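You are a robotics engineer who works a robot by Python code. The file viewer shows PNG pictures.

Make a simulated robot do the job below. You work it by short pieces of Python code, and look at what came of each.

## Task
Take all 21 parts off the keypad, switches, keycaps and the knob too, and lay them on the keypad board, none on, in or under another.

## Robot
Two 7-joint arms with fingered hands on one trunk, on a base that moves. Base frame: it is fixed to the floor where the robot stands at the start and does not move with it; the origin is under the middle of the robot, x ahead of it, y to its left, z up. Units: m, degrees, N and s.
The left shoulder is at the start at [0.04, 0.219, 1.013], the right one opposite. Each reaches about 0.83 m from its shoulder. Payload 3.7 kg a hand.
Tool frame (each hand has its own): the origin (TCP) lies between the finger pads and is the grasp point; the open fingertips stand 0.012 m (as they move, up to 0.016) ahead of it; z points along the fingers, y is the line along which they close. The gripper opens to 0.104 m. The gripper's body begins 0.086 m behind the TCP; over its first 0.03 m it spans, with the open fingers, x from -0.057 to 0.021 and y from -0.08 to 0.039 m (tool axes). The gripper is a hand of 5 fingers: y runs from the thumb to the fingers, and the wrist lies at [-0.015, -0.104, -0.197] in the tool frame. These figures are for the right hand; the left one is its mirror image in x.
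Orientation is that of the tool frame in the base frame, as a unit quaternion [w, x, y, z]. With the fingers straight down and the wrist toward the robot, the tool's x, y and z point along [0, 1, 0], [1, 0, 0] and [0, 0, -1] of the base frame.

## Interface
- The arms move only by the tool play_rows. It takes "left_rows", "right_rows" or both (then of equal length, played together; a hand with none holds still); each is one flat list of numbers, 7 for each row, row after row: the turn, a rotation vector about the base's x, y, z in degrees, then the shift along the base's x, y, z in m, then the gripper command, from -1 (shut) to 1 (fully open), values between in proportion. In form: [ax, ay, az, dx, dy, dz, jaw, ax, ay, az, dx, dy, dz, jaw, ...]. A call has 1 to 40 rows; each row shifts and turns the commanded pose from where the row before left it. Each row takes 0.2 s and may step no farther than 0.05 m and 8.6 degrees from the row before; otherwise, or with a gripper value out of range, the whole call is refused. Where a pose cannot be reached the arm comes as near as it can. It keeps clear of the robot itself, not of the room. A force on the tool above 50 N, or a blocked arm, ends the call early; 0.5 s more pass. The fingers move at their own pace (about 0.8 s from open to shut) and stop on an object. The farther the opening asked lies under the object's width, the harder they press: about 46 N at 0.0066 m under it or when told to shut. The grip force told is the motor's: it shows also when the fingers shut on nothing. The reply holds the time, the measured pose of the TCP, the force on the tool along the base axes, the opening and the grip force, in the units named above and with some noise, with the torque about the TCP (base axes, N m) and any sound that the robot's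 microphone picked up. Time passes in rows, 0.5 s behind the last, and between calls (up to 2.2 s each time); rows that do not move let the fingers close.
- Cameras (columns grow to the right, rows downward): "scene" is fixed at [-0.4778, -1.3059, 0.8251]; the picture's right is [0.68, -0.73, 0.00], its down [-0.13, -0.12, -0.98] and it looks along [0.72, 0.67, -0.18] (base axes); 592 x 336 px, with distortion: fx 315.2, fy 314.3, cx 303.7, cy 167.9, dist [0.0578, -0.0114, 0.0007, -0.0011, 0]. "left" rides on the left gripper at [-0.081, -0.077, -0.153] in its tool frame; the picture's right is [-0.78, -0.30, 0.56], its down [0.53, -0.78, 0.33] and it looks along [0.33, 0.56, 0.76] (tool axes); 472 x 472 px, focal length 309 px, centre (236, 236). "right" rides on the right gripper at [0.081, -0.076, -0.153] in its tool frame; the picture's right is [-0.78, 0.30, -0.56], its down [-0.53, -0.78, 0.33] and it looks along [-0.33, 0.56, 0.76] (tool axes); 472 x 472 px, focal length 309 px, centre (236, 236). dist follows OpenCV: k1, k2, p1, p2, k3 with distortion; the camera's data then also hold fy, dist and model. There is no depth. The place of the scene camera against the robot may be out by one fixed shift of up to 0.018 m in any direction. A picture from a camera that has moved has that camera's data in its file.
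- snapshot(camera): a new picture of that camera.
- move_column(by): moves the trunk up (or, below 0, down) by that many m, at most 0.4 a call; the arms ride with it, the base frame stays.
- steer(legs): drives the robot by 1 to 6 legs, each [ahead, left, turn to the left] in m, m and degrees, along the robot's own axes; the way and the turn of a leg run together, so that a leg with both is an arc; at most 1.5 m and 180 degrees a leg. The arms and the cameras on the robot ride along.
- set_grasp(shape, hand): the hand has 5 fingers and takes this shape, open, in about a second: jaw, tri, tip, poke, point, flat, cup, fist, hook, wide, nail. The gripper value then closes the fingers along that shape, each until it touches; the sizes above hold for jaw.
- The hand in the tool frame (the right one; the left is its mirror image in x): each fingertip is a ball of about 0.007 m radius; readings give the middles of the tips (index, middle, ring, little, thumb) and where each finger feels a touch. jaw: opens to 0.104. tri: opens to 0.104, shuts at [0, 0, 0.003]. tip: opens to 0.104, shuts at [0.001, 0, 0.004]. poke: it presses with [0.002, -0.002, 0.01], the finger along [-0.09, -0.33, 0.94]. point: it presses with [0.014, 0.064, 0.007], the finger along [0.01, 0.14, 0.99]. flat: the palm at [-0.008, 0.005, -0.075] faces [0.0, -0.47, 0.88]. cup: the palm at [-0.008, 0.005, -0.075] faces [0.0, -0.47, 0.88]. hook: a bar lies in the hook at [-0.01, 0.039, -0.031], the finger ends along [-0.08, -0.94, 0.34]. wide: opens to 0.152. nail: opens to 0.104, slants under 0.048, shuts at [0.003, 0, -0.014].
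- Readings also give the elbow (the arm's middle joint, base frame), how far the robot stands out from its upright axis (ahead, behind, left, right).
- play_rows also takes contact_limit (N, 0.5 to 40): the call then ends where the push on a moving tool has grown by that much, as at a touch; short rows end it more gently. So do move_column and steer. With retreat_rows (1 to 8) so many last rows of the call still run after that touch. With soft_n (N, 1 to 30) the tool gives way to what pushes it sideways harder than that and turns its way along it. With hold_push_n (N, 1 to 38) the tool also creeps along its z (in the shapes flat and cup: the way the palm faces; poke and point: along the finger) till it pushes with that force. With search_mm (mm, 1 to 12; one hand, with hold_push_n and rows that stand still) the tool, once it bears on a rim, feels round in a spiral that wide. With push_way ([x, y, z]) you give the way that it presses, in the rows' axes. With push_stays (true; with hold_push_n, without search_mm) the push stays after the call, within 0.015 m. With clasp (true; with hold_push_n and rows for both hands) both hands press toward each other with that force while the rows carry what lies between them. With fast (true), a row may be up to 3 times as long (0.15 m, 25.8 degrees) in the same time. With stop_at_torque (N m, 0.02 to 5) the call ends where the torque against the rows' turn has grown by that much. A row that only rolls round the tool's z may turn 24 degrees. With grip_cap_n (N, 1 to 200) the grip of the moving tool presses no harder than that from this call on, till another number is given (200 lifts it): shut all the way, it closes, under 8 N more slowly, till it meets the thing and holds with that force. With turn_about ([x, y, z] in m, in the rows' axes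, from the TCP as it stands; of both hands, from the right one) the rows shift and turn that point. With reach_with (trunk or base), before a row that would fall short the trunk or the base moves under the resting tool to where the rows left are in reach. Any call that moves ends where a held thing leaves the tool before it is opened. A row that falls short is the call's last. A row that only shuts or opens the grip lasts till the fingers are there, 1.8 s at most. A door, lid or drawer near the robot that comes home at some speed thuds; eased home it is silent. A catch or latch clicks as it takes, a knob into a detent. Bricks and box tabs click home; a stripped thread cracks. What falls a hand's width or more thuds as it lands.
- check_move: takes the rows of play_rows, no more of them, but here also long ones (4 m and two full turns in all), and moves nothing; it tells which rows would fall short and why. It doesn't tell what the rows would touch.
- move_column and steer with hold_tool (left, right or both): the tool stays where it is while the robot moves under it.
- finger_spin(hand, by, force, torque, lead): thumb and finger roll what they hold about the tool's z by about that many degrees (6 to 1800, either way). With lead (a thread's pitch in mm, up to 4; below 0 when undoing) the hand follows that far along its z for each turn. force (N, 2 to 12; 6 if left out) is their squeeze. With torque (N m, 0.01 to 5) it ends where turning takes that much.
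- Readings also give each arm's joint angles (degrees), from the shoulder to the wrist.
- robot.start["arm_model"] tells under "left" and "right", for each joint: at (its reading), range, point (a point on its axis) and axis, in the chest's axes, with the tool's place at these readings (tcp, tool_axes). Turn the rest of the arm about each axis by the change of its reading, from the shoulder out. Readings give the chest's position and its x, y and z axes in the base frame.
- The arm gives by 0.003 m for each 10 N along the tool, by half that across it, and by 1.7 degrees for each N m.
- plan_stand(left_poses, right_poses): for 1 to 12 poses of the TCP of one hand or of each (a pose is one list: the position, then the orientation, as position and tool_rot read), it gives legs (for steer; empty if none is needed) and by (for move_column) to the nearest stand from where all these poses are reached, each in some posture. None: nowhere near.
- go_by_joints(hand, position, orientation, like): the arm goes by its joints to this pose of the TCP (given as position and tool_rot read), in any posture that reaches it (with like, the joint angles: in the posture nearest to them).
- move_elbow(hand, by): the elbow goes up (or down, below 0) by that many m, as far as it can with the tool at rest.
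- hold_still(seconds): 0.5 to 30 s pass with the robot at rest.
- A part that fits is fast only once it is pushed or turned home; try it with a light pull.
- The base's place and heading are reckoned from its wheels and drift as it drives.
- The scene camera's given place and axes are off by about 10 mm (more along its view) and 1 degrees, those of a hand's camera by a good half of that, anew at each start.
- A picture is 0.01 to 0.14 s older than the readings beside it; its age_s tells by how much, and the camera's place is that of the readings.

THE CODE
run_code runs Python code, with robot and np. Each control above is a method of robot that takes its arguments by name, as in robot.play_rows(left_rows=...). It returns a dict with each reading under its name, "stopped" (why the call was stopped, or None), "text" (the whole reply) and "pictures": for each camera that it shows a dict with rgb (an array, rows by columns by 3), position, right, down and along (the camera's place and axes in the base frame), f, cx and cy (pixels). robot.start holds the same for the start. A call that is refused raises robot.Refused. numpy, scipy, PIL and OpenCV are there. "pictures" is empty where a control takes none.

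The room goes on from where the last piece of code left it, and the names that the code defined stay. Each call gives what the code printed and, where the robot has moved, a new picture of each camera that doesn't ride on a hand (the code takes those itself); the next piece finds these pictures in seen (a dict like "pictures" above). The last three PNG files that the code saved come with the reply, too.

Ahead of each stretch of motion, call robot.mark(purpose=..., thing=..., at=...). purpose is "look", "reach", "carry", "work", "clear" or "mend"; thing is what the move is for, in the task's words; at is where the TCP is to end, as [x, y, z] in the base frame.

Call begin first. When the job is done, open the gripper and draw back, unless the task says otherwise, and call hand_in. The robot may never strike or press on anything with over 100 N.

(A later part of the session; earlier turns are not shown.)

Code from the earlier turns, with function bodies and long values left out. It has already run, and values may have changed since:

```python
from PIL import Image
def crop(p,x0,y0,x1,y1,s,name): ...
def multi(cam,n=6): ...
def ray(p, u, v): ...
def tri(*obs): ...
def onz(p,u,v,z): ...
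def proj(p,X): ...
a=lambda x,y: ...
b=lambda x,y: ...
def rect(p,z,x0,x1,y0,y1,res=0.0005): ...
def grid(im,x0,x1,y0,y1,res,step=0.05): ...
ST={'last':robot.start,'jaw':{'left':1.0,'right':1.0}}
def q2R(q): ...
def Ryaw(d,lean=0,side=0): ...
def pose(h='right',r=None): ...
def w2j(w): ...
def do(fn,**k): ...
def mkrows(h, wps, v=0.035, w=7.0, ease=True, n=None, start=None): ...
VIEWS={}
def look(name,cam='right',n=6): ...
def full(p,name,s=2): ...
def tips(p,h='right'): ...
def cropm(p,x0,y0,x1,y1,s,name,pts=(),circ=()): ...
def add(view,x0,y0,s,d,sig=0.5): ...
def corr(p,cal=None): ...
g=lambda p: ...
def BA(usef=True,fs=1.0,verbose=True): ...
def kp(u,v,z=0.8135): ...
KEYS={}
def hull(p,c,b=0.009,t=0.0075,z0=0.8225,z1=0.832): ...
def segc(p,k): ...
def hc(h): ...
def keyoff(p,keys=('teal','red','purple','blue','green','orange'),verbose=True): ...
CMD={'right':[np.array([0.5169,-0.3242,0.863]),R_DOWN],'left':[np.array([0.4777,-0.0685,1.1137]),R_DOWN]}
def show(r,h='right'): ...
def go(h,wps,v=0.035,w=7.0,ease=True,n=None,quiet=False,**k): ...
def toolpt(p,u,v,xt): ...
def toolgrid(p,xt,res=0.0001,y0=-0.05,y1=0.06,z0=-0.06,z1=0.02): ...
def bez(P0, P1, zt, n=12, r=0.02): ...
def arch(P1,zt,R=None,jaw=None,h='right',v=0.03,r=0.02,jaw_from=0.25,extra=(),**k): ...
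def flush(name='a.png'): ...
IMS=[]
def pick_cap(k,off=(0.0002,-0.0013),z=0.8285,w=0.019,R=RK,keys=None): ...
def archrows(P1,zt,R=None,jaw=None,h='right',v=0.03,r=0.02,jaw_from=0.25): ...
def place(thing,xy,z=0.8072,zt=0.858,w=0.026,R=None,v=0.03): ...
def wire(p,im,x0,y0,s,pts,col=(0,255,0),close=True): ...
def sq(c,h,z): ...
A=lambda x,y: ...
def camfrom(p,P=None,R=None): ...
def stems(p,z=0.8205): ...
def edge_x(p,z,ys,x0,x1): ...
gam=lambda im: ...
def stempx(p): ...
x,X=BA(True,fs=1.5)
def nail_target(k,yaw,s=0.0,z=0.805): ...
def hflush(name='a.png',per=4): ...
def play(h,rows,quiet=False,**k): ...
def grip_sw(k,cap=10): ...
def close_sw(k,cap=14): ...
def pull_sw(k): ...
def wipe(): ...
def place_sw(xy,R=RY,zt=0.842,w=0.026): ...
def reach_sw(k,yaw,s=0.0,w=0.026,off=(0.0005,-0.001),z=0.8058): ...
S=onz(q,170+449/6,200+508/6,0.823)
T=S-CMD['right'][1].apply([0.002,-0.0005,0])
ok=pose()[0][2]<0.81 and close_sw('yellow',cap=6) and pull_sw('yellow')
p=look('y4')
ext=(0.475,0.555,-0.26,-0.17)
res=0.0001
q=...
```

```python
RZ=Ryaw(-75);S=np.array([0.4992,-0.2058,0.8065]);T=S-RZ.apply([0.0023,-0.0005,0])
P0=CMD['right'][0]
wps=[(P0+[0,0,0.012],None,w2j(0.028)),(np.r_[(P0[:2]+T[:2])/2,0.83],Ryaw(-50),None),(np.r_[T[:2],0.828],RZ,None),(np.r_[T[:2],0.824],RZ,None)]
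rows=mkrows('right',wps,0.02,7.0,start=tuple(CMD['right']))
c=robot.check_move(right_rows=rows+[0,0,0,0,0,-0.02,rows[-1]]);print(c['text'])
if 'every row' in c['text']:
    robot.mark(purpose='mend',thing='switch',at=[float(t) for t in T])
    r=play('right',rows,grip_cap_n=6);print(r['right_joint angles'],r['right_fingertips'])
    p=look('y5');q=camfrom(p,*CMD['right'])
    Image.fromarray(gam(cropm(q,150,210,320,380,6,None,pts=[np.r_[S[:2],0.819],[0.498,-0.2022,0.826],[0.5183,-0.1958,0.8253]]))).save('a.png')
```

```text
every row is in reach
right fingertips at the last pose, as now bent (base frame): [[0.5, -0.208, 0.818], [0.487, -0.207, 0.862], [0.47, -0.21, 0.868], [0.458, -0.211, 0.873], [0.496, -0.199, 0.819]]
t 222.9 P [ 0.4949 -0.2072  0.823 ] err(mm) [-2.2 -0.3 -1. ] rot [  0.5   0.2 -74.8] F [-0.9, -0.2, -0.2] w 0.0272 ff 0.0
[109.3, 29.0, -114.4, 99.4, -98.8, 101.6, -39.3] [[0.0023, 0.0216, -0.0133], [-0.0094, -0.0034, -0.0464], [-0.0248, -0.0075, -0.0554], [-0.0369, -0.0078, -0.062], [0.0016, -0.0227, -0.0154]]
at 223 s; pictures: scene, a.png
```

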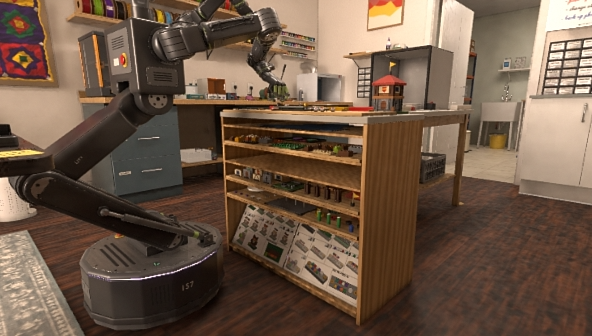

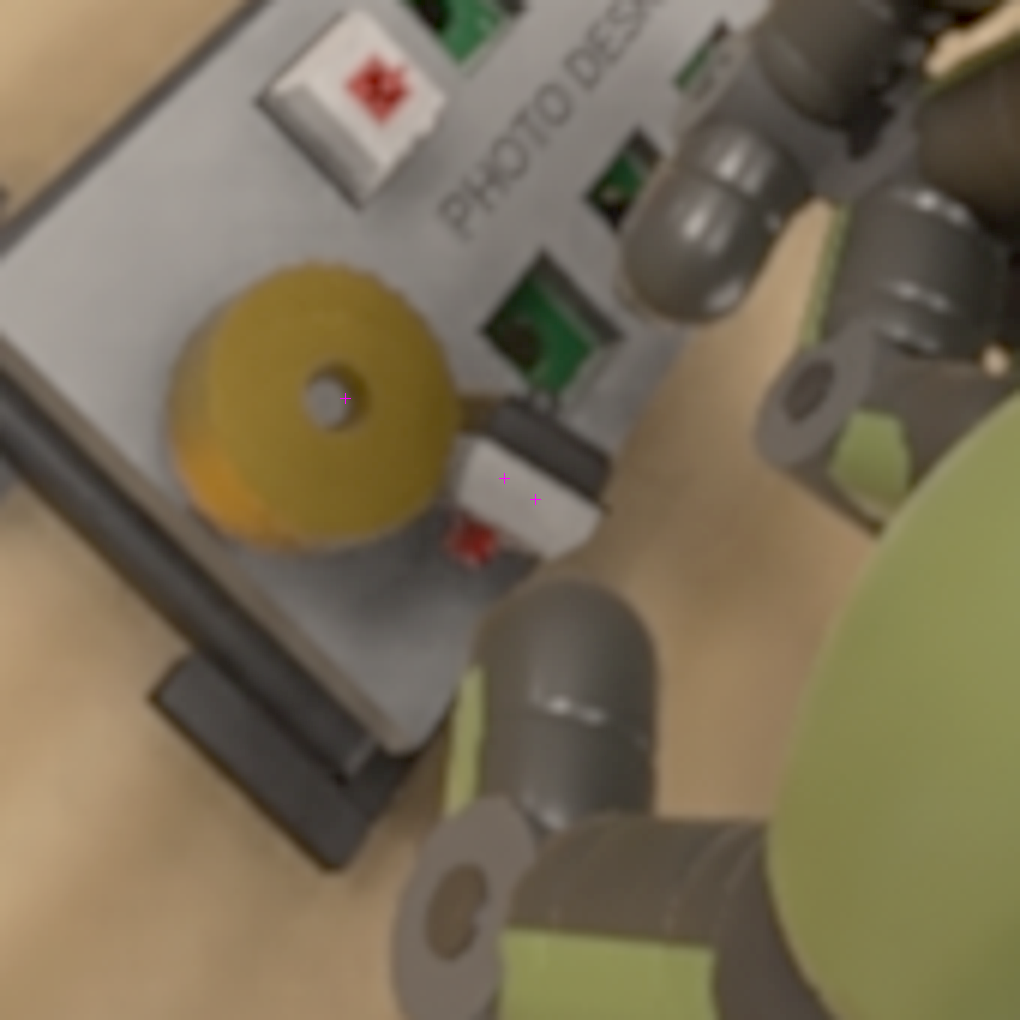

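```python
r=go('right',[(np.r_[T[:2]+[0.0007,-0.0005],0.8085],None,None)],v=0.004,ease=False,contact_limit=2.5)
IMS.append(gam(cropm(look('y6',n=2),190,210,330,380,4,None)))
if r['right_force'][2]<2 and not r['stopped']:
    r=play('right',[0,0,0,0,0,0,w2j(0.021)]+[0,0,0,0,0,0,-1],grip_cap_n=5);print(r['right_fingertips'])
    IMS.append(gam(cropm(look('y7',n=2),190,210,330,380,4,None)))
hflush()
```

```text
t 224.1 P [ 0.4958 -0.2071  0.8072] err(mm) [-2.   0.3 -1.3] rot [  0.5   0.2 -74.6] F [1.2, 0.7, 0.2] w 0.0272 ff 0.1
t 226.0 P [ 0.4957 -0.2073  0.8072] err(mm) [-2.1  0.1 -1.3] rot [  0.5   0.2 -74.6] F [-1.4, -0.9, 0.7] w 0.0111 ff 5.2 | right_mean force: [-0.12, -0.19, -0.01] | right_touch: [[0.0038, 0.0077, -0.013], None, None, None, [0.0038, -0.0091, -0.0118]]
[[0.0037, 0.0119, -0.0132], [-0.0093, -0.0039, -0.052], [-0.0249, -0.0075, -0.0598], [-0.0363, -0.0066, -0.0656], [0.0026, -0.014, -0.0156]]
at 226 s; pictures: scene, a.png
```

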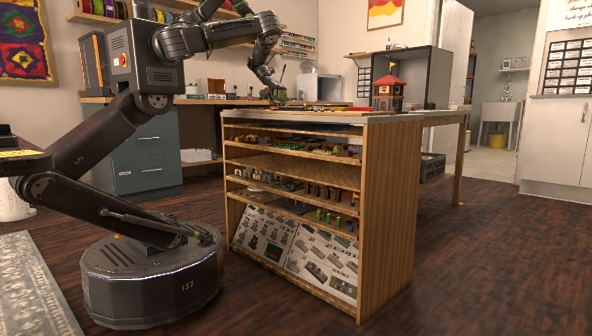

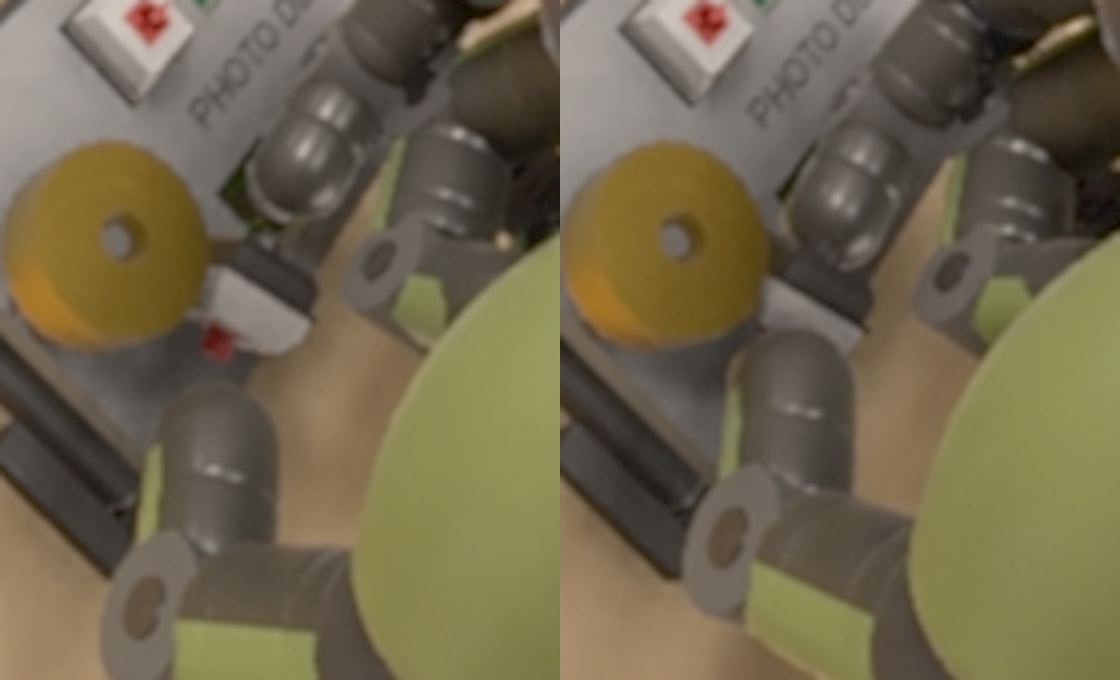

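```python
CMD['right'][0]=CMD['right'][0]+[-0.0016,0.0,-0.0012]
robot.mark(purpose='carry',thing='switch',at=[0.467,-0.125,0.789])
r=play('right',[0,0,0,0,0,0.004,-1, 0,0,0,0,0,0.007,-1])
if r.get('right_touch') and not r['stopped']:
    rows=archrows([0.467,-0.125,0.796],0.832,R=Ryaw(-35),v=0.022)
    c=robot.check_move(right_rows=rows);print(c['text'][:100])
    r=play('right',rows)
    if not r['stopped']:
        r=go('right',[([0.467,-0.125,0.7875],None,None)],v=0.002,ease=False,contact_limit=2.2)
        IMS.append(gam(cropm(look('y8',n=2),190,210,330,380,3,None)))
        robot.mark(purpose='clear',thing='switch',at=[0.467,-0.125,0.83])
        r=play('right',[0,0,0,0,0,0,w2j(0.029)])
IMS.append(gam(cropm(look('y9',n=2),190,210,330,380,3,None)))
hflush();full(VIEWS['y9'],'b.png')
```

```text
t 226.8 P [ 0.4972 -0.2084  0.8186] err(mm) [ 1.  -1.   0.3] rot [  0.5   0.2 -74.7] F [0.2, 0.4, 0.4] w 0.0104 ff 4.8 | right_touch: [[0.0042, 0.0072, -0.0126], None, None, None, [0.0036, -0.0084, -0.0119]]
every row is in reach
right fingertips at the last pose, as now bent (base frame): [[0.48, -0.129, 0
t 229.1 P [ 0.4666 -0.1235  0.7975] err(mm) [-0.4  1.5  1.5] rot [  0.4   0.4 -34.7] F [-0.4, 0.1, -0.4] w 0.0104 ff 4.9 | right_touch: [[0.0034, 0.0076, -0.0126], None, None, None, [0.0028, -0.009, -0.012]]
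t 230.5 P [ 0.4687 -0.125   0.7873] err(mm) [ 1.7  0.  -0.2] rot [  0.2   0.  -34.7] F [0.8, 0.3, 0.9] w 0.0104 ff 5.2 | right_touch: [[0.004, 0.0062, -0.0124], None, None, None, [0.0042, -0.0091, -0.0106]]
t 231.8 P [ 0.469  -0.1251  0.7874] err(mm) [ 2.  -0.1 -0.1] rot [  0.2   0.1 -34.8] F [1.3, 0.1, -0.3] w 0.0293 ff 0.1 | right_mean force: [-0.01, -0.18, 0.06]
at 232 s; pictures: scene, a.png, b.png
```

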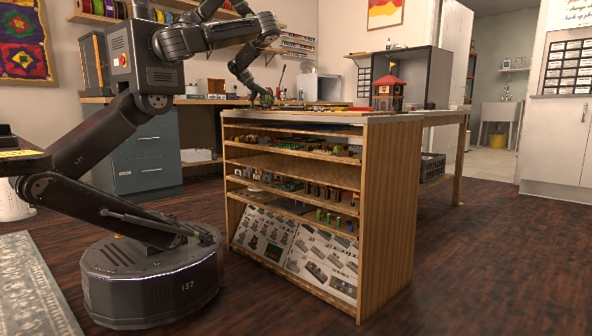

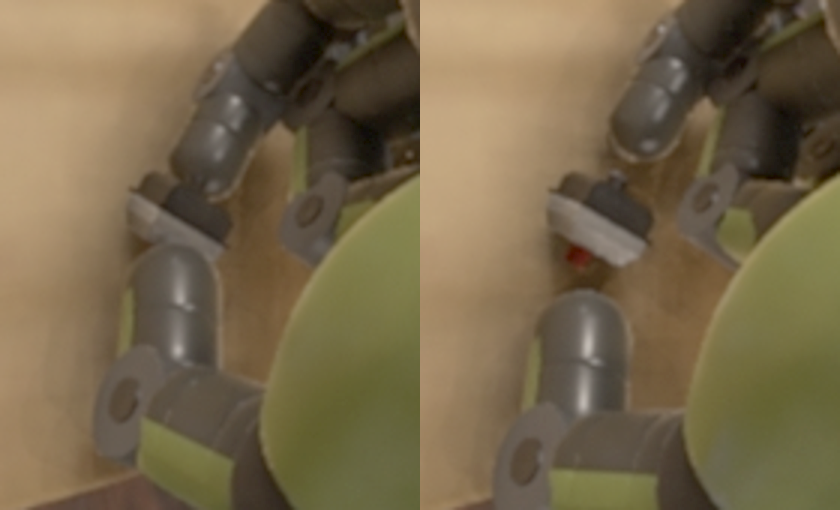

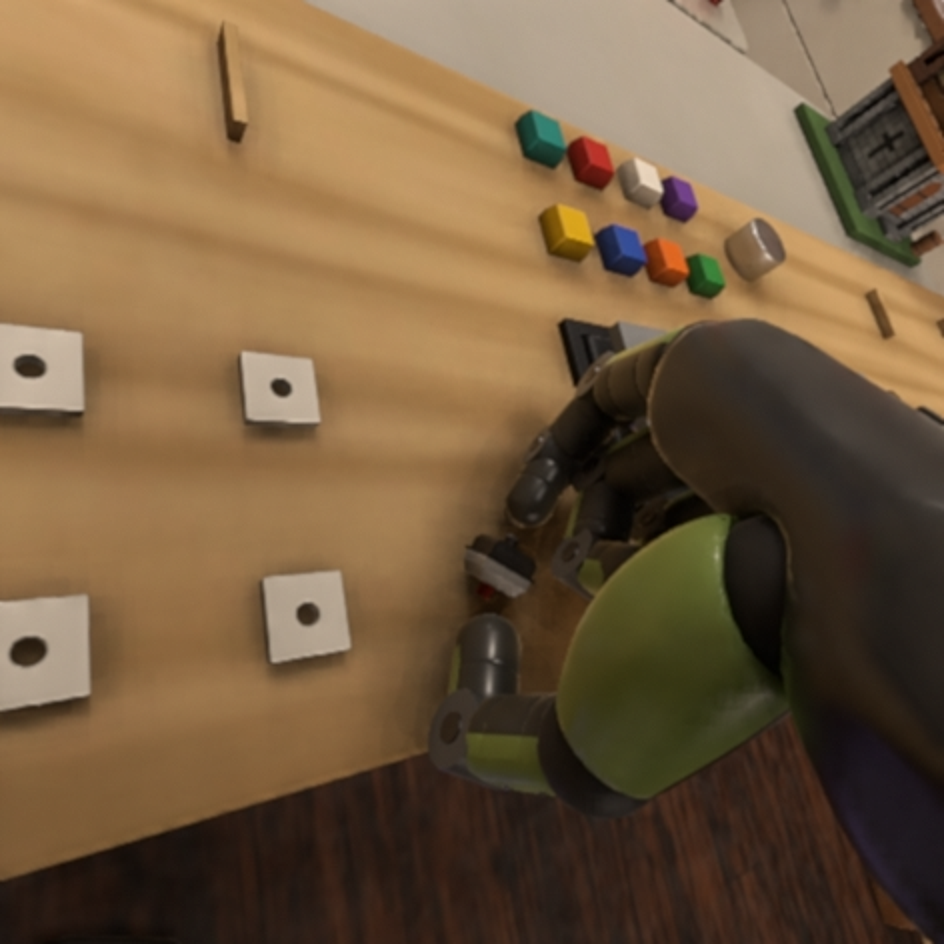

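```python
ok=reach_sw('teal',0,off=(-0.0008,-0.001)) and close_sw('teal') and pull_sw('teal');print(ok)
hflush(per=5)
```

```text
t 234.1 P [ 0.5342 -0.2306  0.8168] err(mm) [ 0.8 -0.3  0.8] rot [ 0.6  0.2 -0.3] F [-0.8, 0.7, 0.4] w 0.0288 ff 0.1
{'teal': [-2.0, 0.3]}
t 235.0 P [ 0.5333 -0.2284  0.8067] err(mm) [0.6 0.5 0.9] rot [ 0.4  0.2 -0.3] F [-0.2, 0.6, -0.6] w 0.0288 ff 0.0
t 237.1 P [ 0.5339 -0.2285  0.8068] err(mm) [1.2 0.4 1. ] rot [ 0.4  0.1 -0.5] F [3.8, -0.3, 1.6] w 0.0082 ff 12.9 | right_mean force: [1.87, -0.29, 0.64] | right_touch: [[-0.0004, 0.0073, -0.0066], None, None, None, [-0.0012, -0.0079, -0.0079]]
tips [ 0.0026  0.0114 -0.0128] [ 0.0024 -0.0126 -0.0163]
t 238.7 P [ 0.531  -0.2277  0.8183] err(mm) [-1.7  1.2  0. ] rot [ 0.4  0.1 -0.2] F [-0.7, 1.8, 3.3] w 0.0003 ff 9.7 STOP: stopped in row 3 (right hand): the held thing left the tool; the commanded pose is now the measured one | heard: pop
False
at 239 s; pictures: scene, a.png
```

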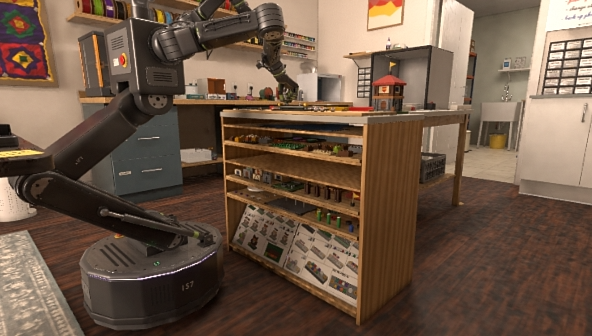

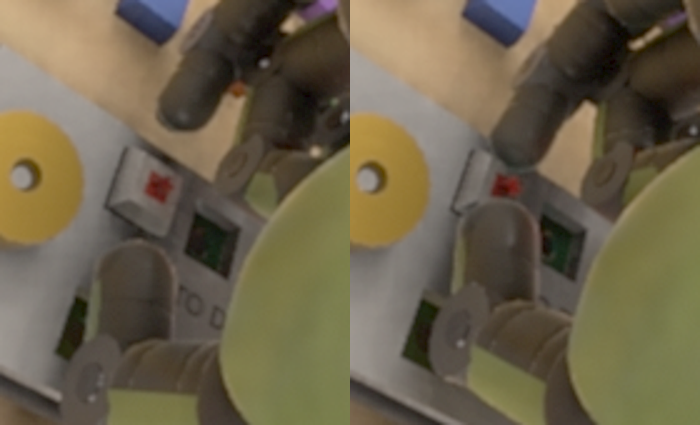

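```python
p0=look('t1')
robot.mark(purpose='mend',thing='switch',at=[0.533,-0.229,0.81])
r=play('right',[0,0,0,0.001,-0.001,0.002,w2j(0.026)]*1+[0,0,0,0,0,0,w2j(0.026)])
p=look('t2');Image.fromarray(gam(np.hstack([cropm(camfrom(x),180,220,300,350,6,None,pts=[kp(*KEYS[k],0.8185) for k in KEYS]) for x in (p0,p)]))).save('a.png');print(ST['last']['right_fingertips'])
```

```text
t 239.6 P [ 0.5336 -0.2299  0.8176] err(mm) [ 1.6 -1.2 -2.7] rot [ 0.4  0.2 -0.3] F [-0.3, 0.6, 0.9] w 0.0258 ff 0.0
[[0.0023, 0.0195, -0.0138], [-0.0092, -0.0042, -0.048], [-0.0256, -0.0072, -0.056], [-0.036, -0.0081, -0.0612], [0.0026, -0.0212, -0.0138]]
at 240 s; pictures: scene, a.png
```

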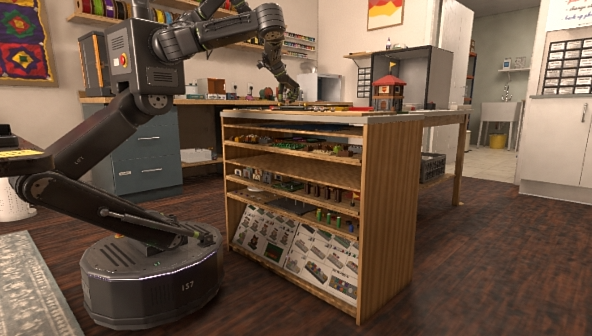

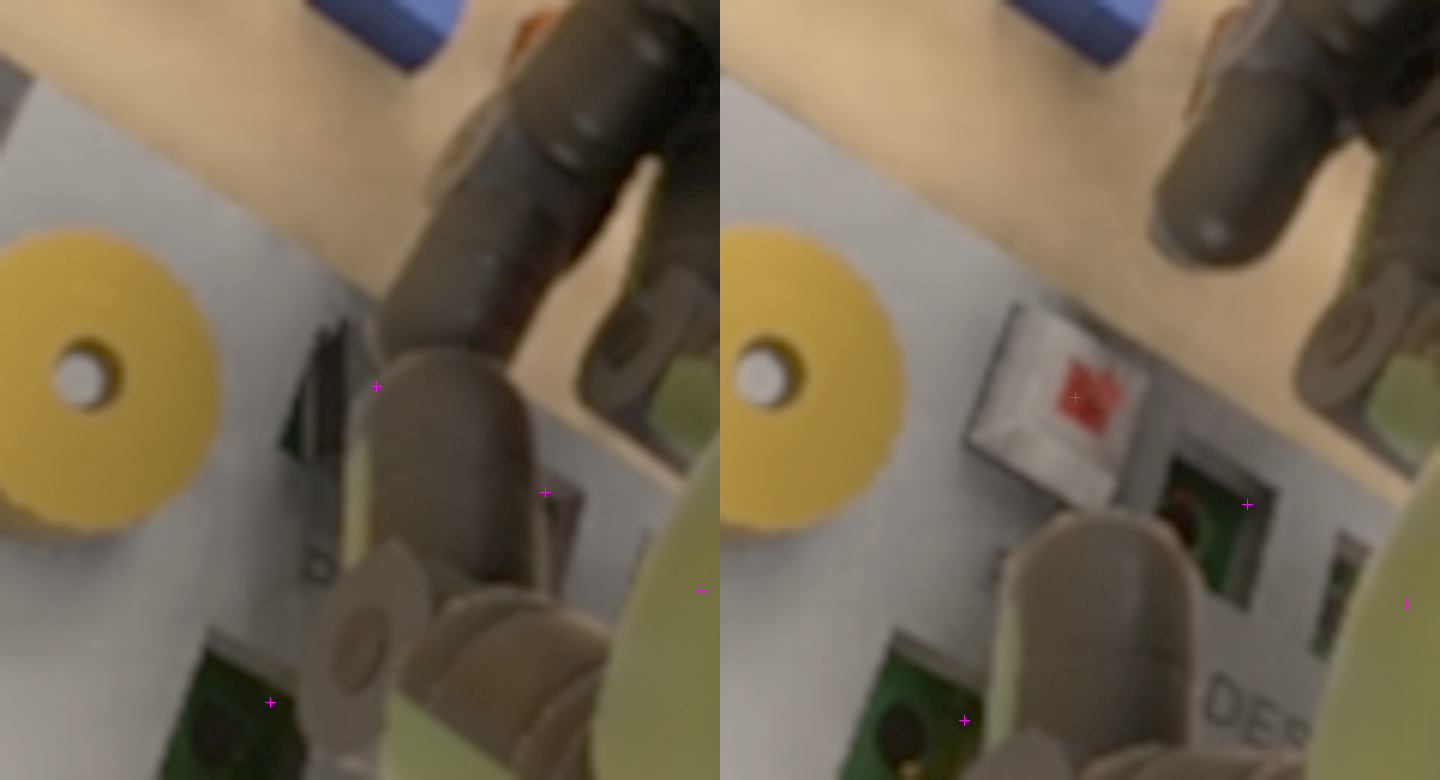

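```python
CMD['right'][0]=np.array([0.5331,-0.2296,0.8180])
q=camfrom(p,*CMD['right']);st=stems(q,0.8205);print(st,kp(*KEYS['teal']))
S=st['teal'][0]+[0.0008,0.0]
T=np.r_[S,0.8053]-CMD['right'][1].apply([0.002,-0.0008,0]);print(T)
r=go('right',[(np.r_[T[:2],0.814],None,None),(T,None,None)],v=0.0035,ease=False,contact_limit=2.5)
IMS.append(gam(cropm(look('t3',n=2),190,210,330,380,2.5,None)))
ok=pose()[0][2]<0.808 and r['right_force'][2]<2.5 and close_sw('teal',cap=8);print(ok);hflush()
```

```text
{'teal': (array([ 0.533 , -0.2272]), 68)} [ 0.5337 -0.227   0.8135]
[ 0.5346 -0.2292  0.8053]
t 240.8 P [ 0.5352 -0.2281  0.8068] err(mm) [0.6 1.1 1.5] rot [ 0.4  0.1 -0.3] F [0.8, -0.3, 0.8] w 0.026 ff 0.1 | right_touch: [None, None, None, None, [0.0011, -0.0199, -0.0074]]
t 242.6 P [ 0.535  -0.2297  0.8033] err(mm) [ 0.4 -0.5 -2. ] rot [ 0.5  0.2 -0.3] F [-2.0, 0.7, 0.5] w 0.0112 ff 6.8 | right_mean force: [-0.34, -0.3, 0.73] | right_touch: [[0.0029, 0.0066, -0.0132], None, None, None, [0.0044, -0.0061, -0.0128]]
tips [ 0.0041  0.0103 -0.0155] [ 0.0032 -0.0098 -0.0158]
True
at 243 s; pictures: scene, a.png
```

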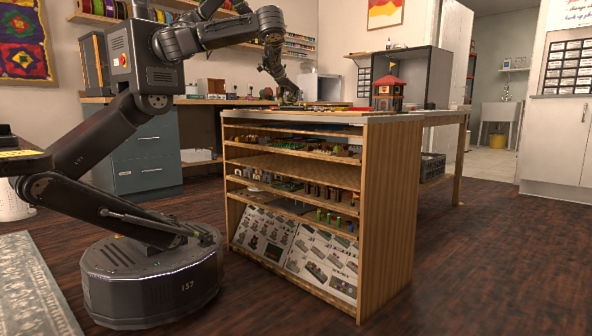

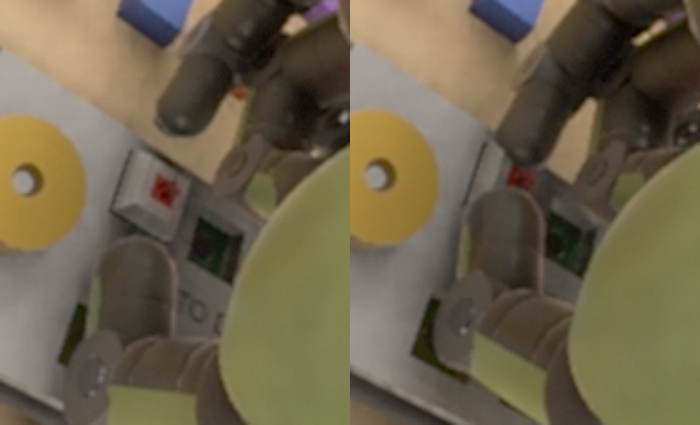

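```python
ok=pull_sw('teal');print(ok)
if ok:
    ok=place_sw((0.53,-0.125),R=Ryaw(-20),zt=0.838);print(ok)
hflush()
```

```text
t 243.7 P [ 0.5344 -0.2282  0.8138] err(mm) [-0.2  1.  -0.5] rot [ 0.5  0.2 -0.3] F [-0.2, 0.3, -0.2] w 0.0072 ff 4.9 | right_touch: [[0.0045, 0.0061, -0.011], None, None, None, [0.0054, -0.0062, -0.0116]]
tips [ 0.0041  0.0102 -0.0137] [ 0.0032 -0.0098 -0.0158]
True
t 246.4 P [ 0.531  -0.1269  0.8036] err(mm) [ 1.  -1.9  0.6] rot [  0.5   0.2 -19.7] F [-0.4, -1.2, 1.0] w 0.0075 ff 5.2 | right_touch: [[0.0029, 0.0057, -0.0119], None, None, None, [0.0042, -0.006, -0.0137]]
t 248.0 P [ 0.5304 -0.1243  0.7917] err(mm) [0.4 0.7 0.7] rot [  0.4   0.1 -20. ] F [-0.1, 0.0, -0.1] w 0.007 ff 4.9 | right_touch: [[0.0025, 0.0047, -0.0102], None, None, None, [0.0032, -0.0058, -0.0106]]
t 249.3 P [ 0.5304 -0.1244  0.7919] err(mm) [0.4 0.6 0.9] rot [  0.4   0.1 -20. ] F [0.4, -0.2, -0.7] w 0.0305 ff 0.1 | right_mean force: [0.1, 0.01, 0.12] | right_touch: [[-0.0023, 0.0191, -0.0081], None, None, None, None]
False
at 249 s; pictures: scene, a.png
```

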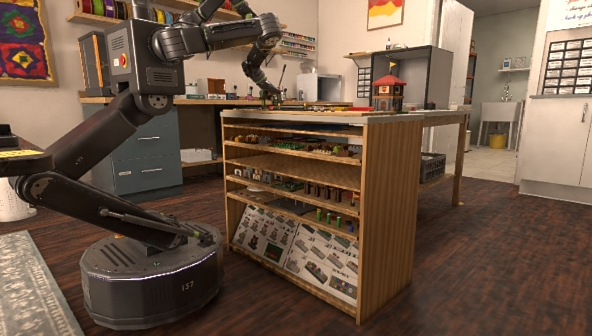

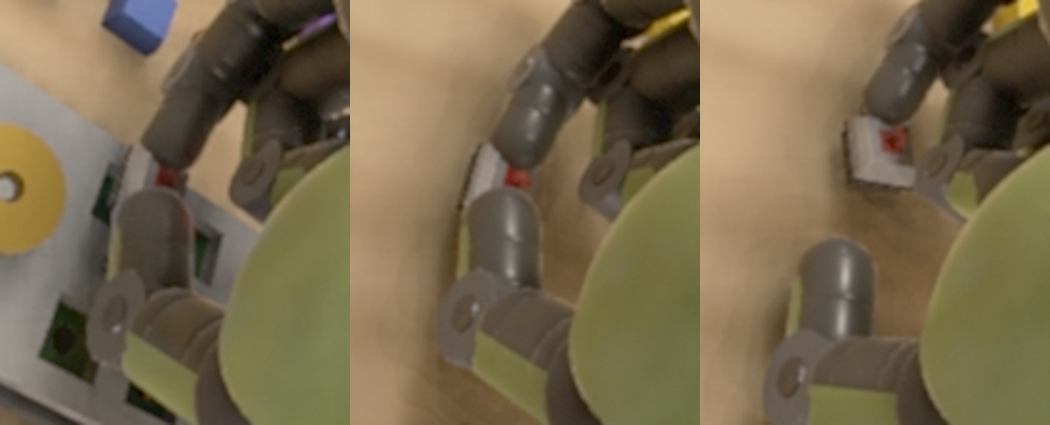

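```python
xt=CMD['right'][1].apply([1,0,0]);yt=CMD['right'][1].apply([0,1,0]);j=ST['jaw']['right']
robot.mark(purpose='mend',thing='switch',at=[0.537,-0.118,0.788])
r=play('right',[0,0,0]+list(0.001*xt+[0,0,-0.002])+[j]+[0,0,0]+list(0.003*xt+0.001*yt+[0,0,-0.001])+[j]+([0,0,0]+list(0.0015*yt+0.003*xt)+[j]),contact_limit=8)
p2=look('st6')
Image.fromarray(gam(np.hstack([cropm(p,190,200,330,380,4,None) for p in (p2,)]))).save('a.png')
```

```text
t 250.3 P [ 0.5349 -0.12    0.7886] err(mm) [ 0.2 -0.7  0.6] rot [  0.4   0.2 -20. ] F [0.5, -0.4, -0.4] w 0.0267 ff 0.0
at 250 s; pictures: scene, a.png
```

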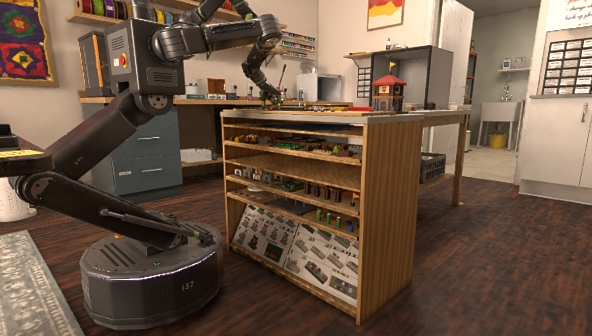

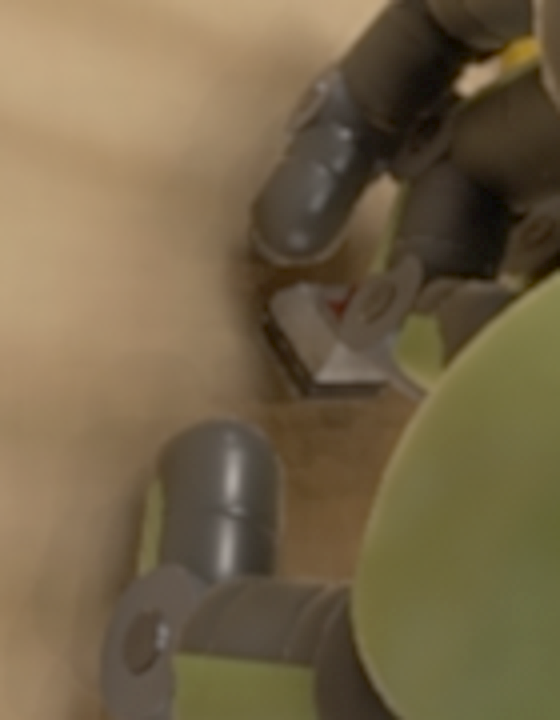

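```python
RN=Ryaw(-15);NL=np.array([0.5183,-0.1958,0.808])
T=NL-RN.apply([0.0025,-0.0005,0])
robot.mark(purpose='reach',thing='thumb nut',at=[float(t) for t in T])
r=play('right',archrows(np.r_[T[:2],0.824],0.84,R=RN,jaw=w2j(0.036),jaw_from=0.35));print(r['right_fingertips'])
p=look('nl1');q=camfrom(p,*CMD['right'])
Image.fromarray(gam(cropm(q,180,210,320,380,6,None,pts=[np.r_[NL[:2],0.8253]]))).save('a.png')
```

```text
t 252.0 P [ 0.5163 -0.1983  0.8222] err(mm) [-1.8  0.  -1.8] rot [  0.6  -0.1 -15. ] F [0.0, -0.5, 0.9] w 0.0359 ff 0.1
[[0.002, 0.0253, -0.0138], [-0.009, -0.0045, -0.0479], [-0.0249, -0.007, -0.0556], [-0.0362, -0.0083, -0.0618], [0.0014, -0.0265, -0.0145]]
at 252 s; pictures: scene, a.png
```

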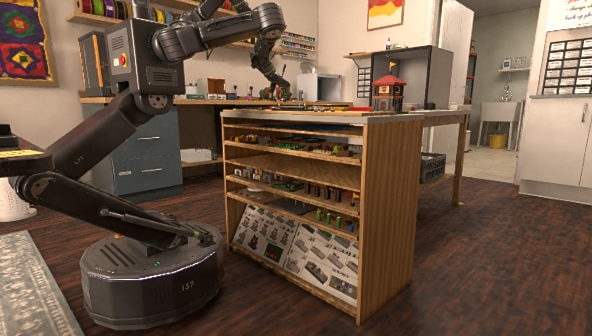

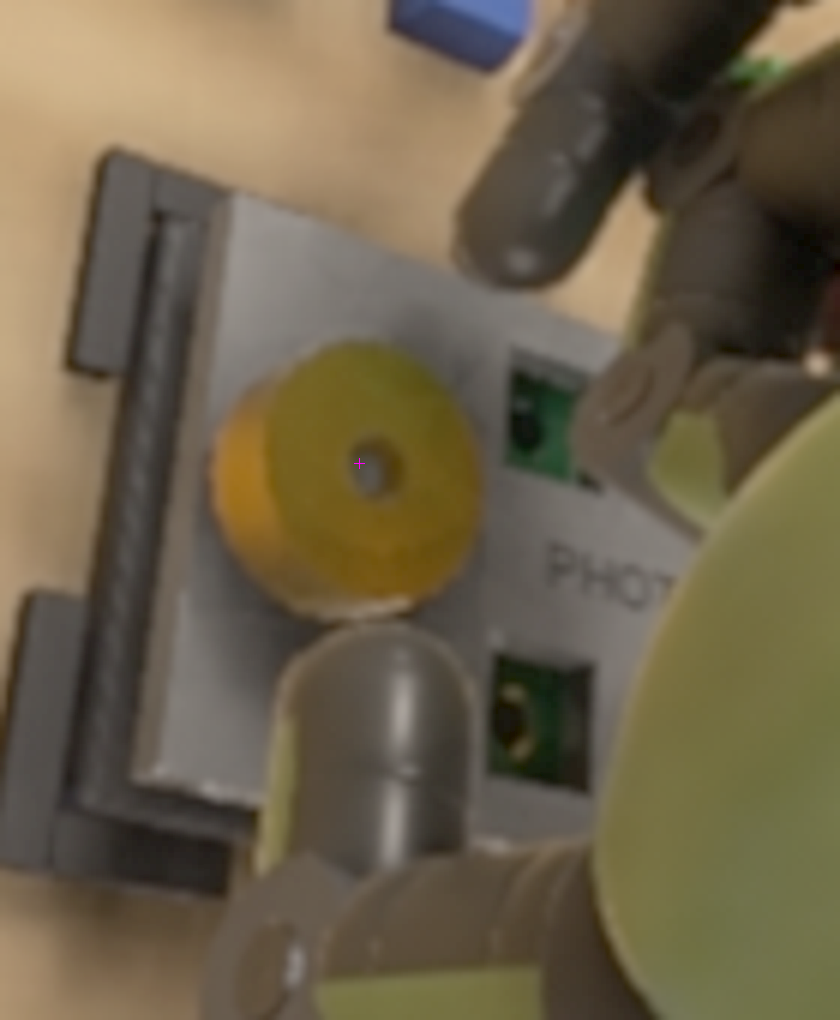

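```python
r=go('right',[(np.r_[T[:2]+[0.0,-0.0008],0.808],None,None)],v=0.005,ease=False,contact_limit=3)
p1=look('nl2')
robot.mark(purpose='work',thing='thumb nut',at=[float(T[0]),float(T[1]),0.81])
r=do('finger_spin',hand='right',by=-360,force=7,lead=-1.0);show(r);print(r['text'][-700:])
p2=look('nl3')
Image.fromarray(gam(np.hstack([cropm(p,180,210,320,380,5,None) for p in (p1,p2)]))).save('a.png')
```

```text
t 253.3 P [ 0.519  -0.1991  0.8082] err(mm) [0.9 0.  0.2] rot [  0.4  -0.1 -15.1] F [0.5, 0.0, -1.2] w 0.0359 ff 0.0
t 286.3 P [ 0.5184 -0.1955  0.8102] err(mm) [0.3 3.6 2.2] rot [  0.2   0.  -14.3] F [0.5, -0.2, 0.5] w 0.0282 ff 0.1 | right_mean force: [-0.06, -0.71, 1.71] | fingers rolled: -360.0 | strokes: 3
2, 0.5]
right_mean force: [-0.06, -0.71, 1.71]
right_moment: [0.01, 0.01, -0.01]
right_grip_width: 0.0282
right_finger_force: 0.1
right_shape: nail
right_fingertips: [[0.0021, 0.0207, -0.0139], [-0.0084, -0.0032, -0.0482], [-0.0249, -0.007, -0.0556], [-0.0362, -0.0083, -0.0618], [0.0025, -0.0227, -0.015]]
right_joint angles: [113.7, 42.8, -121.2, 112.4, -118.8, 66.6, -87.5]
right_elbow: [0.2678, -0.422, 1.1042]
trunk travel left (down, up): [-0.252, 0.219]
robot x, y, heading: [-0.0017, 0.0004, -0.1]
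stands out: [0.582, 0.418, 0.277, 0.498]
chest position: [0.0014, -0.0011, 1.0141]
chest axes: [[1.0, 0.0, -0.0018], [0.0, 1.0, 0.0014], [0.0018, -0.0014, 1.0]]
fingers rolled: -360.0
strokes: 3
at 286 s; pictures: scene, a.png
```

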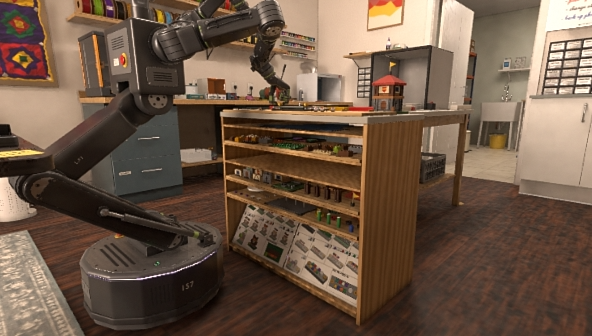

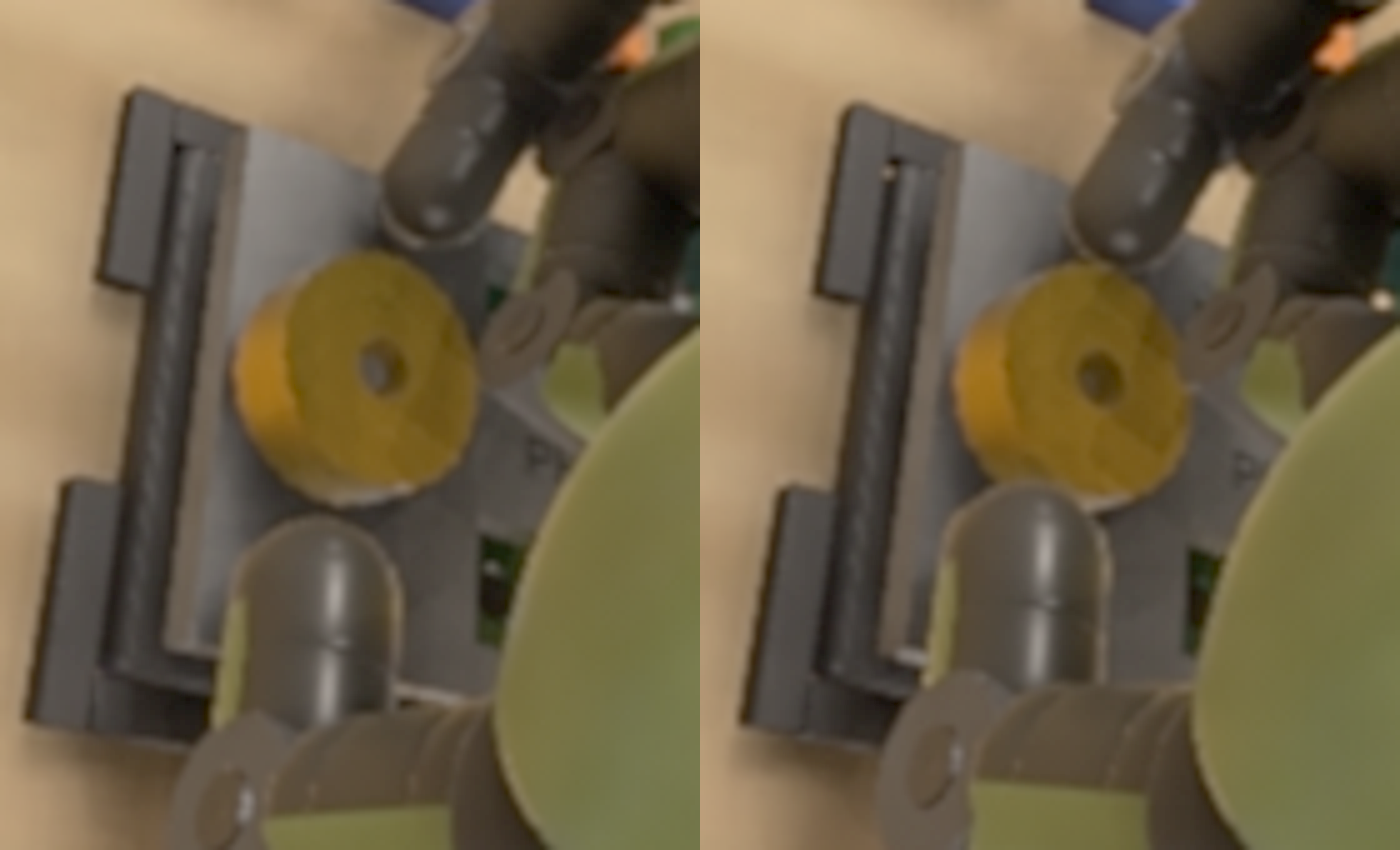

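```python
CMD['right']=[pose()[0].copy(),Ryaw(-14.6)]
ext=(0.48,0.555,-0.225,-0.17);res=0.0001
Image.fromarray(gam(np.hstack([grid(rect(camfrom(p),0.8125,*ext,res),*ext,res,0.01) for p in (p1,p2)]))).save('a.png')
Image.fromarray(gam(np.hstack([cropm(p,240,265,280,305,14,None) for p in (p1,p2)]))).save('b.png')
```

```text
at 286 s; pictures: a.png, b.png
```

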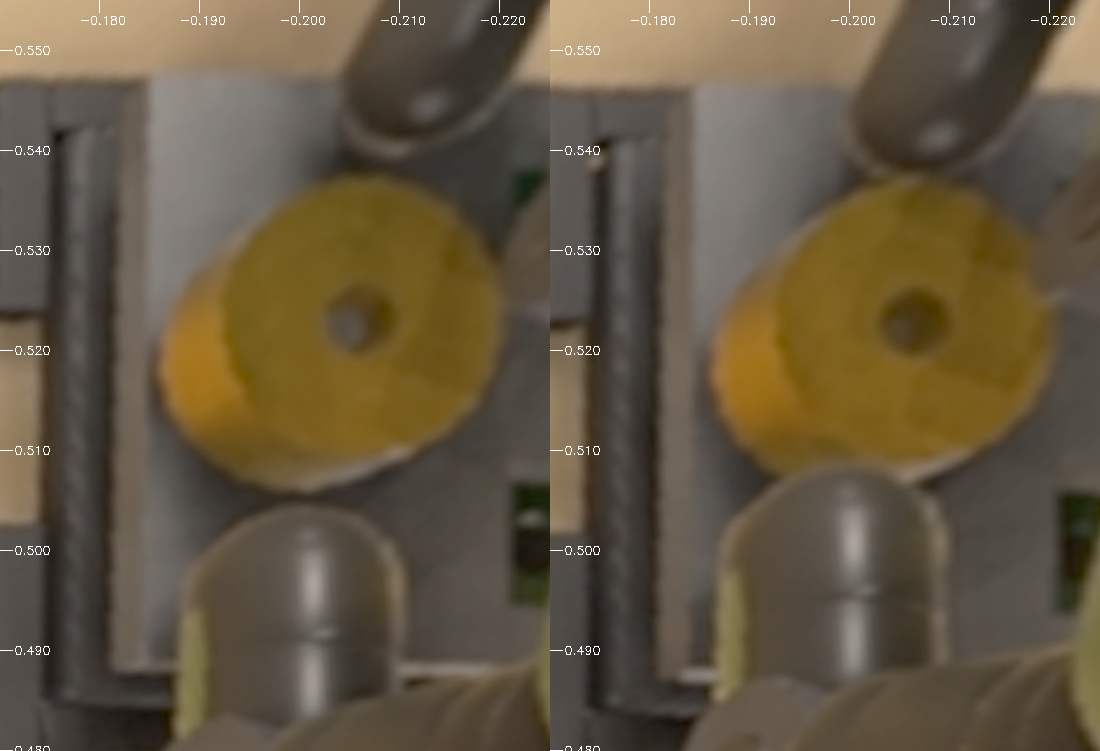

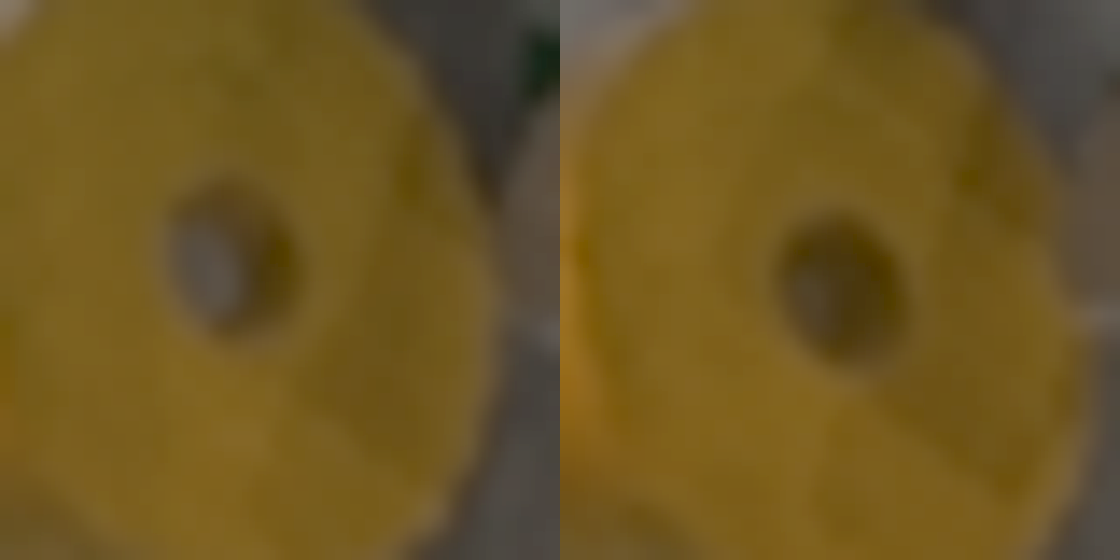

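```python
r=do('finger_spin',hand='right',by=-1800,force=7,lead=-1.3);show(r);print(r['text'][-300:]);print(r['right_joint angles'],r['right_fingertips'])
p2=look('nl4')
Image.fromarray(gam(np.hstack([cropm(p,170,200,330,390,5,None) for p in (p2,)]))).save('a.png')
```

```text
t 358.7 P [ 0.5186 -0.1959  0.8196] err(mm) [ 0.2 -0.4  9.4] rot [ 0.2  0.3 16.3] F [-0.4, 0.1, 0.1] w 0.0311 ff 0.0 | right_mean force: [0.17, 0.33, 0.12] | fingers rolled: -930.0 | strokes: 6
.4555, 1.0906]
trunk travel left (down, up): [-0.252, 0.219]
robot x, y, heading: [-0.0017, 0.0004, -0.1]
stands out: [0.582, 0.418, 0.277, 0.533]
chest position: [0.0014, -0.0013, 1.0141]
chest axes: [[1.0, 0.0, -0.0017], [0.0, 1.0, 0.0016], [0.0017, -0.0016, 1.0]]
fingers rolled: -930.0
strokes: 6
[113.3, 51.3, -119.2, 109.8, -108.7, 48.4, -128.5] [[0.0027, 0.0215, -0.0142], [-0.0071, -0.0044, -0.046], [-0.0245, -0.0069, -0.0553], [-0.0371, -0.0076, -0.062], [0.002, -0.0224, -0.0147]]
at 359 s; pictures: scene, a.png
```

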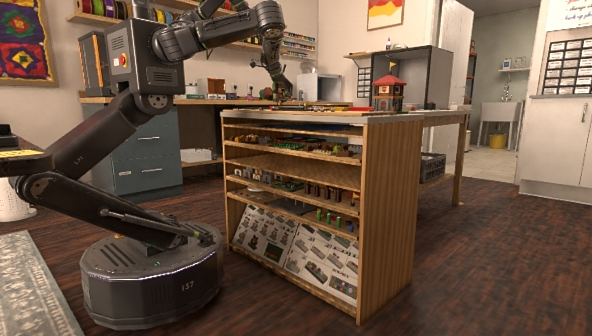

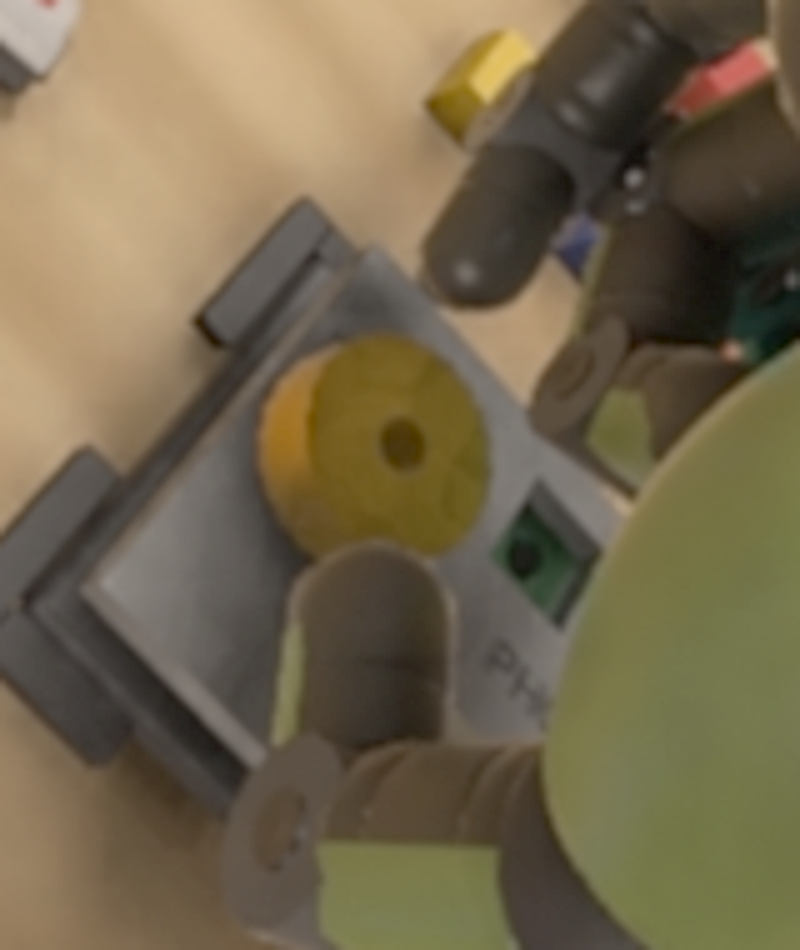

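```python
print(r['stopped']);print(r['text'][:200]);print([k for k in r.keys()])
print(r['text'][-900:])
ext=(0.48,0.555,-0.225,-0.17);res=0.0001
Image.fromarray(gam(np.hstack([grid(rect(camfrom(p),0.8125,*ext,res),*ext,res,0.01) for p in (p2,)]))).save('a.png')
q=camfrom(p2)
for z in (0.825,0.828,0.831,0.834): print(z,onz(q,170+403/5,200+444/5,z))
print(onz(q,170+372/5,200+248/5,0.8125),onz(q,170+85/5,200+590/5,0.8125),X['pFL'],X['pNL'])
```

```text
None
t: 358.7
left_position: [0.4778, -0.068, 1.1132]
left_tool_rot: [-0.001, 0.707, 0.707, -0.001]
left_force: [0.4, -0.1, 0.7]
left_mean force: [0.01, 0.07, -0.15]
left_moment: [-0.01, 0.01, 0.0]
left_gr
['stopped', 'text', 't', 'left_position', 'left_tool_rot', 'left_force', 'left_mean force', 'left_moment', 'left_grip_width', 'left_finger_force', 'left_shape', 'left_fingertips', 'left_joint angles', 'left_elbow', 'right_position', 'right_tool_rot', 'right_force', 'right_mean force', 'right_moment', 'right_grip_width', 'right_finger_force', 'right_shape', 'right_fingertips', 'right_joint angles', 'right_elbow', 'trunk travel left (down, up)', 'robot x, y, heading', 'stands out', 'chest position', 'chest axes', 'fingers rolled', 'strokes', 'pictures']
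joint angles: [120.1, 0.5, -71.8, 70.6, 77.1, -104.6, 67.4]
left_elbow: [0.3113, 0.2039, 1.18]
right_position: [0.5186, -0.1959, 0.8196]
right_tool_rot: [-0.003, 0.6, 0.8, -0.001]
right_force: [-0.4, 0.1, 0.1]
right_mean force: [0.17, 0.33, 0.12]
right_moment: [0.01, 0.04, 0.02]
right_grip_width: 0.0311
right_finger_force: 0.0
right_shape: nail
right_fingertips: [[0.0027, 0.0215, -0.0142], [-0.0071, -0.0044, -0.046], [-0.0245, -0.0069, -0.0553], [-0.0371, -0.0076, -0.062], [0.002, -0.0224, -0.0147]]
right_joint angles: [113.3, 51.3, -119.2, 109.8, -108.7, 48.4, -128.5]
right_elbow: [0.2368, -0.4555, 1.0906]
trunk travel left (down, up): [-0.252, 0.219]
robot x, y, heading: [-0.0017, 0.0004, -0.1]
stands out: [0.582, 0.418, 0.277, 0.533]
chest position: [0.0014, -0.0013, 1.0141]
chest axes: [[1.0, 0.0, -0.0017], [0.0, 1.0, 0.0016], [0.0017, -0.0016, 1.0]]
fingers rolled: -930.0
strokes: 6
0.825 [ 0.5193 -0.1979  0.825 ]
0.828 [ 0.5173 -0.1967  0.828 ]
0.831 [ 0.5152 -0.1955  0.831 ]
0.834 [ 0.5132 -0.1943  0.834 ]
[ 0.545  -0.1843  0.8125] [ 0.486  -0.1827  0.8125] [ 0.5475 -0.184   0.813 ] [ 0.4894 -0.1838  0.8127]
at 359 s; pictures: a.png
```

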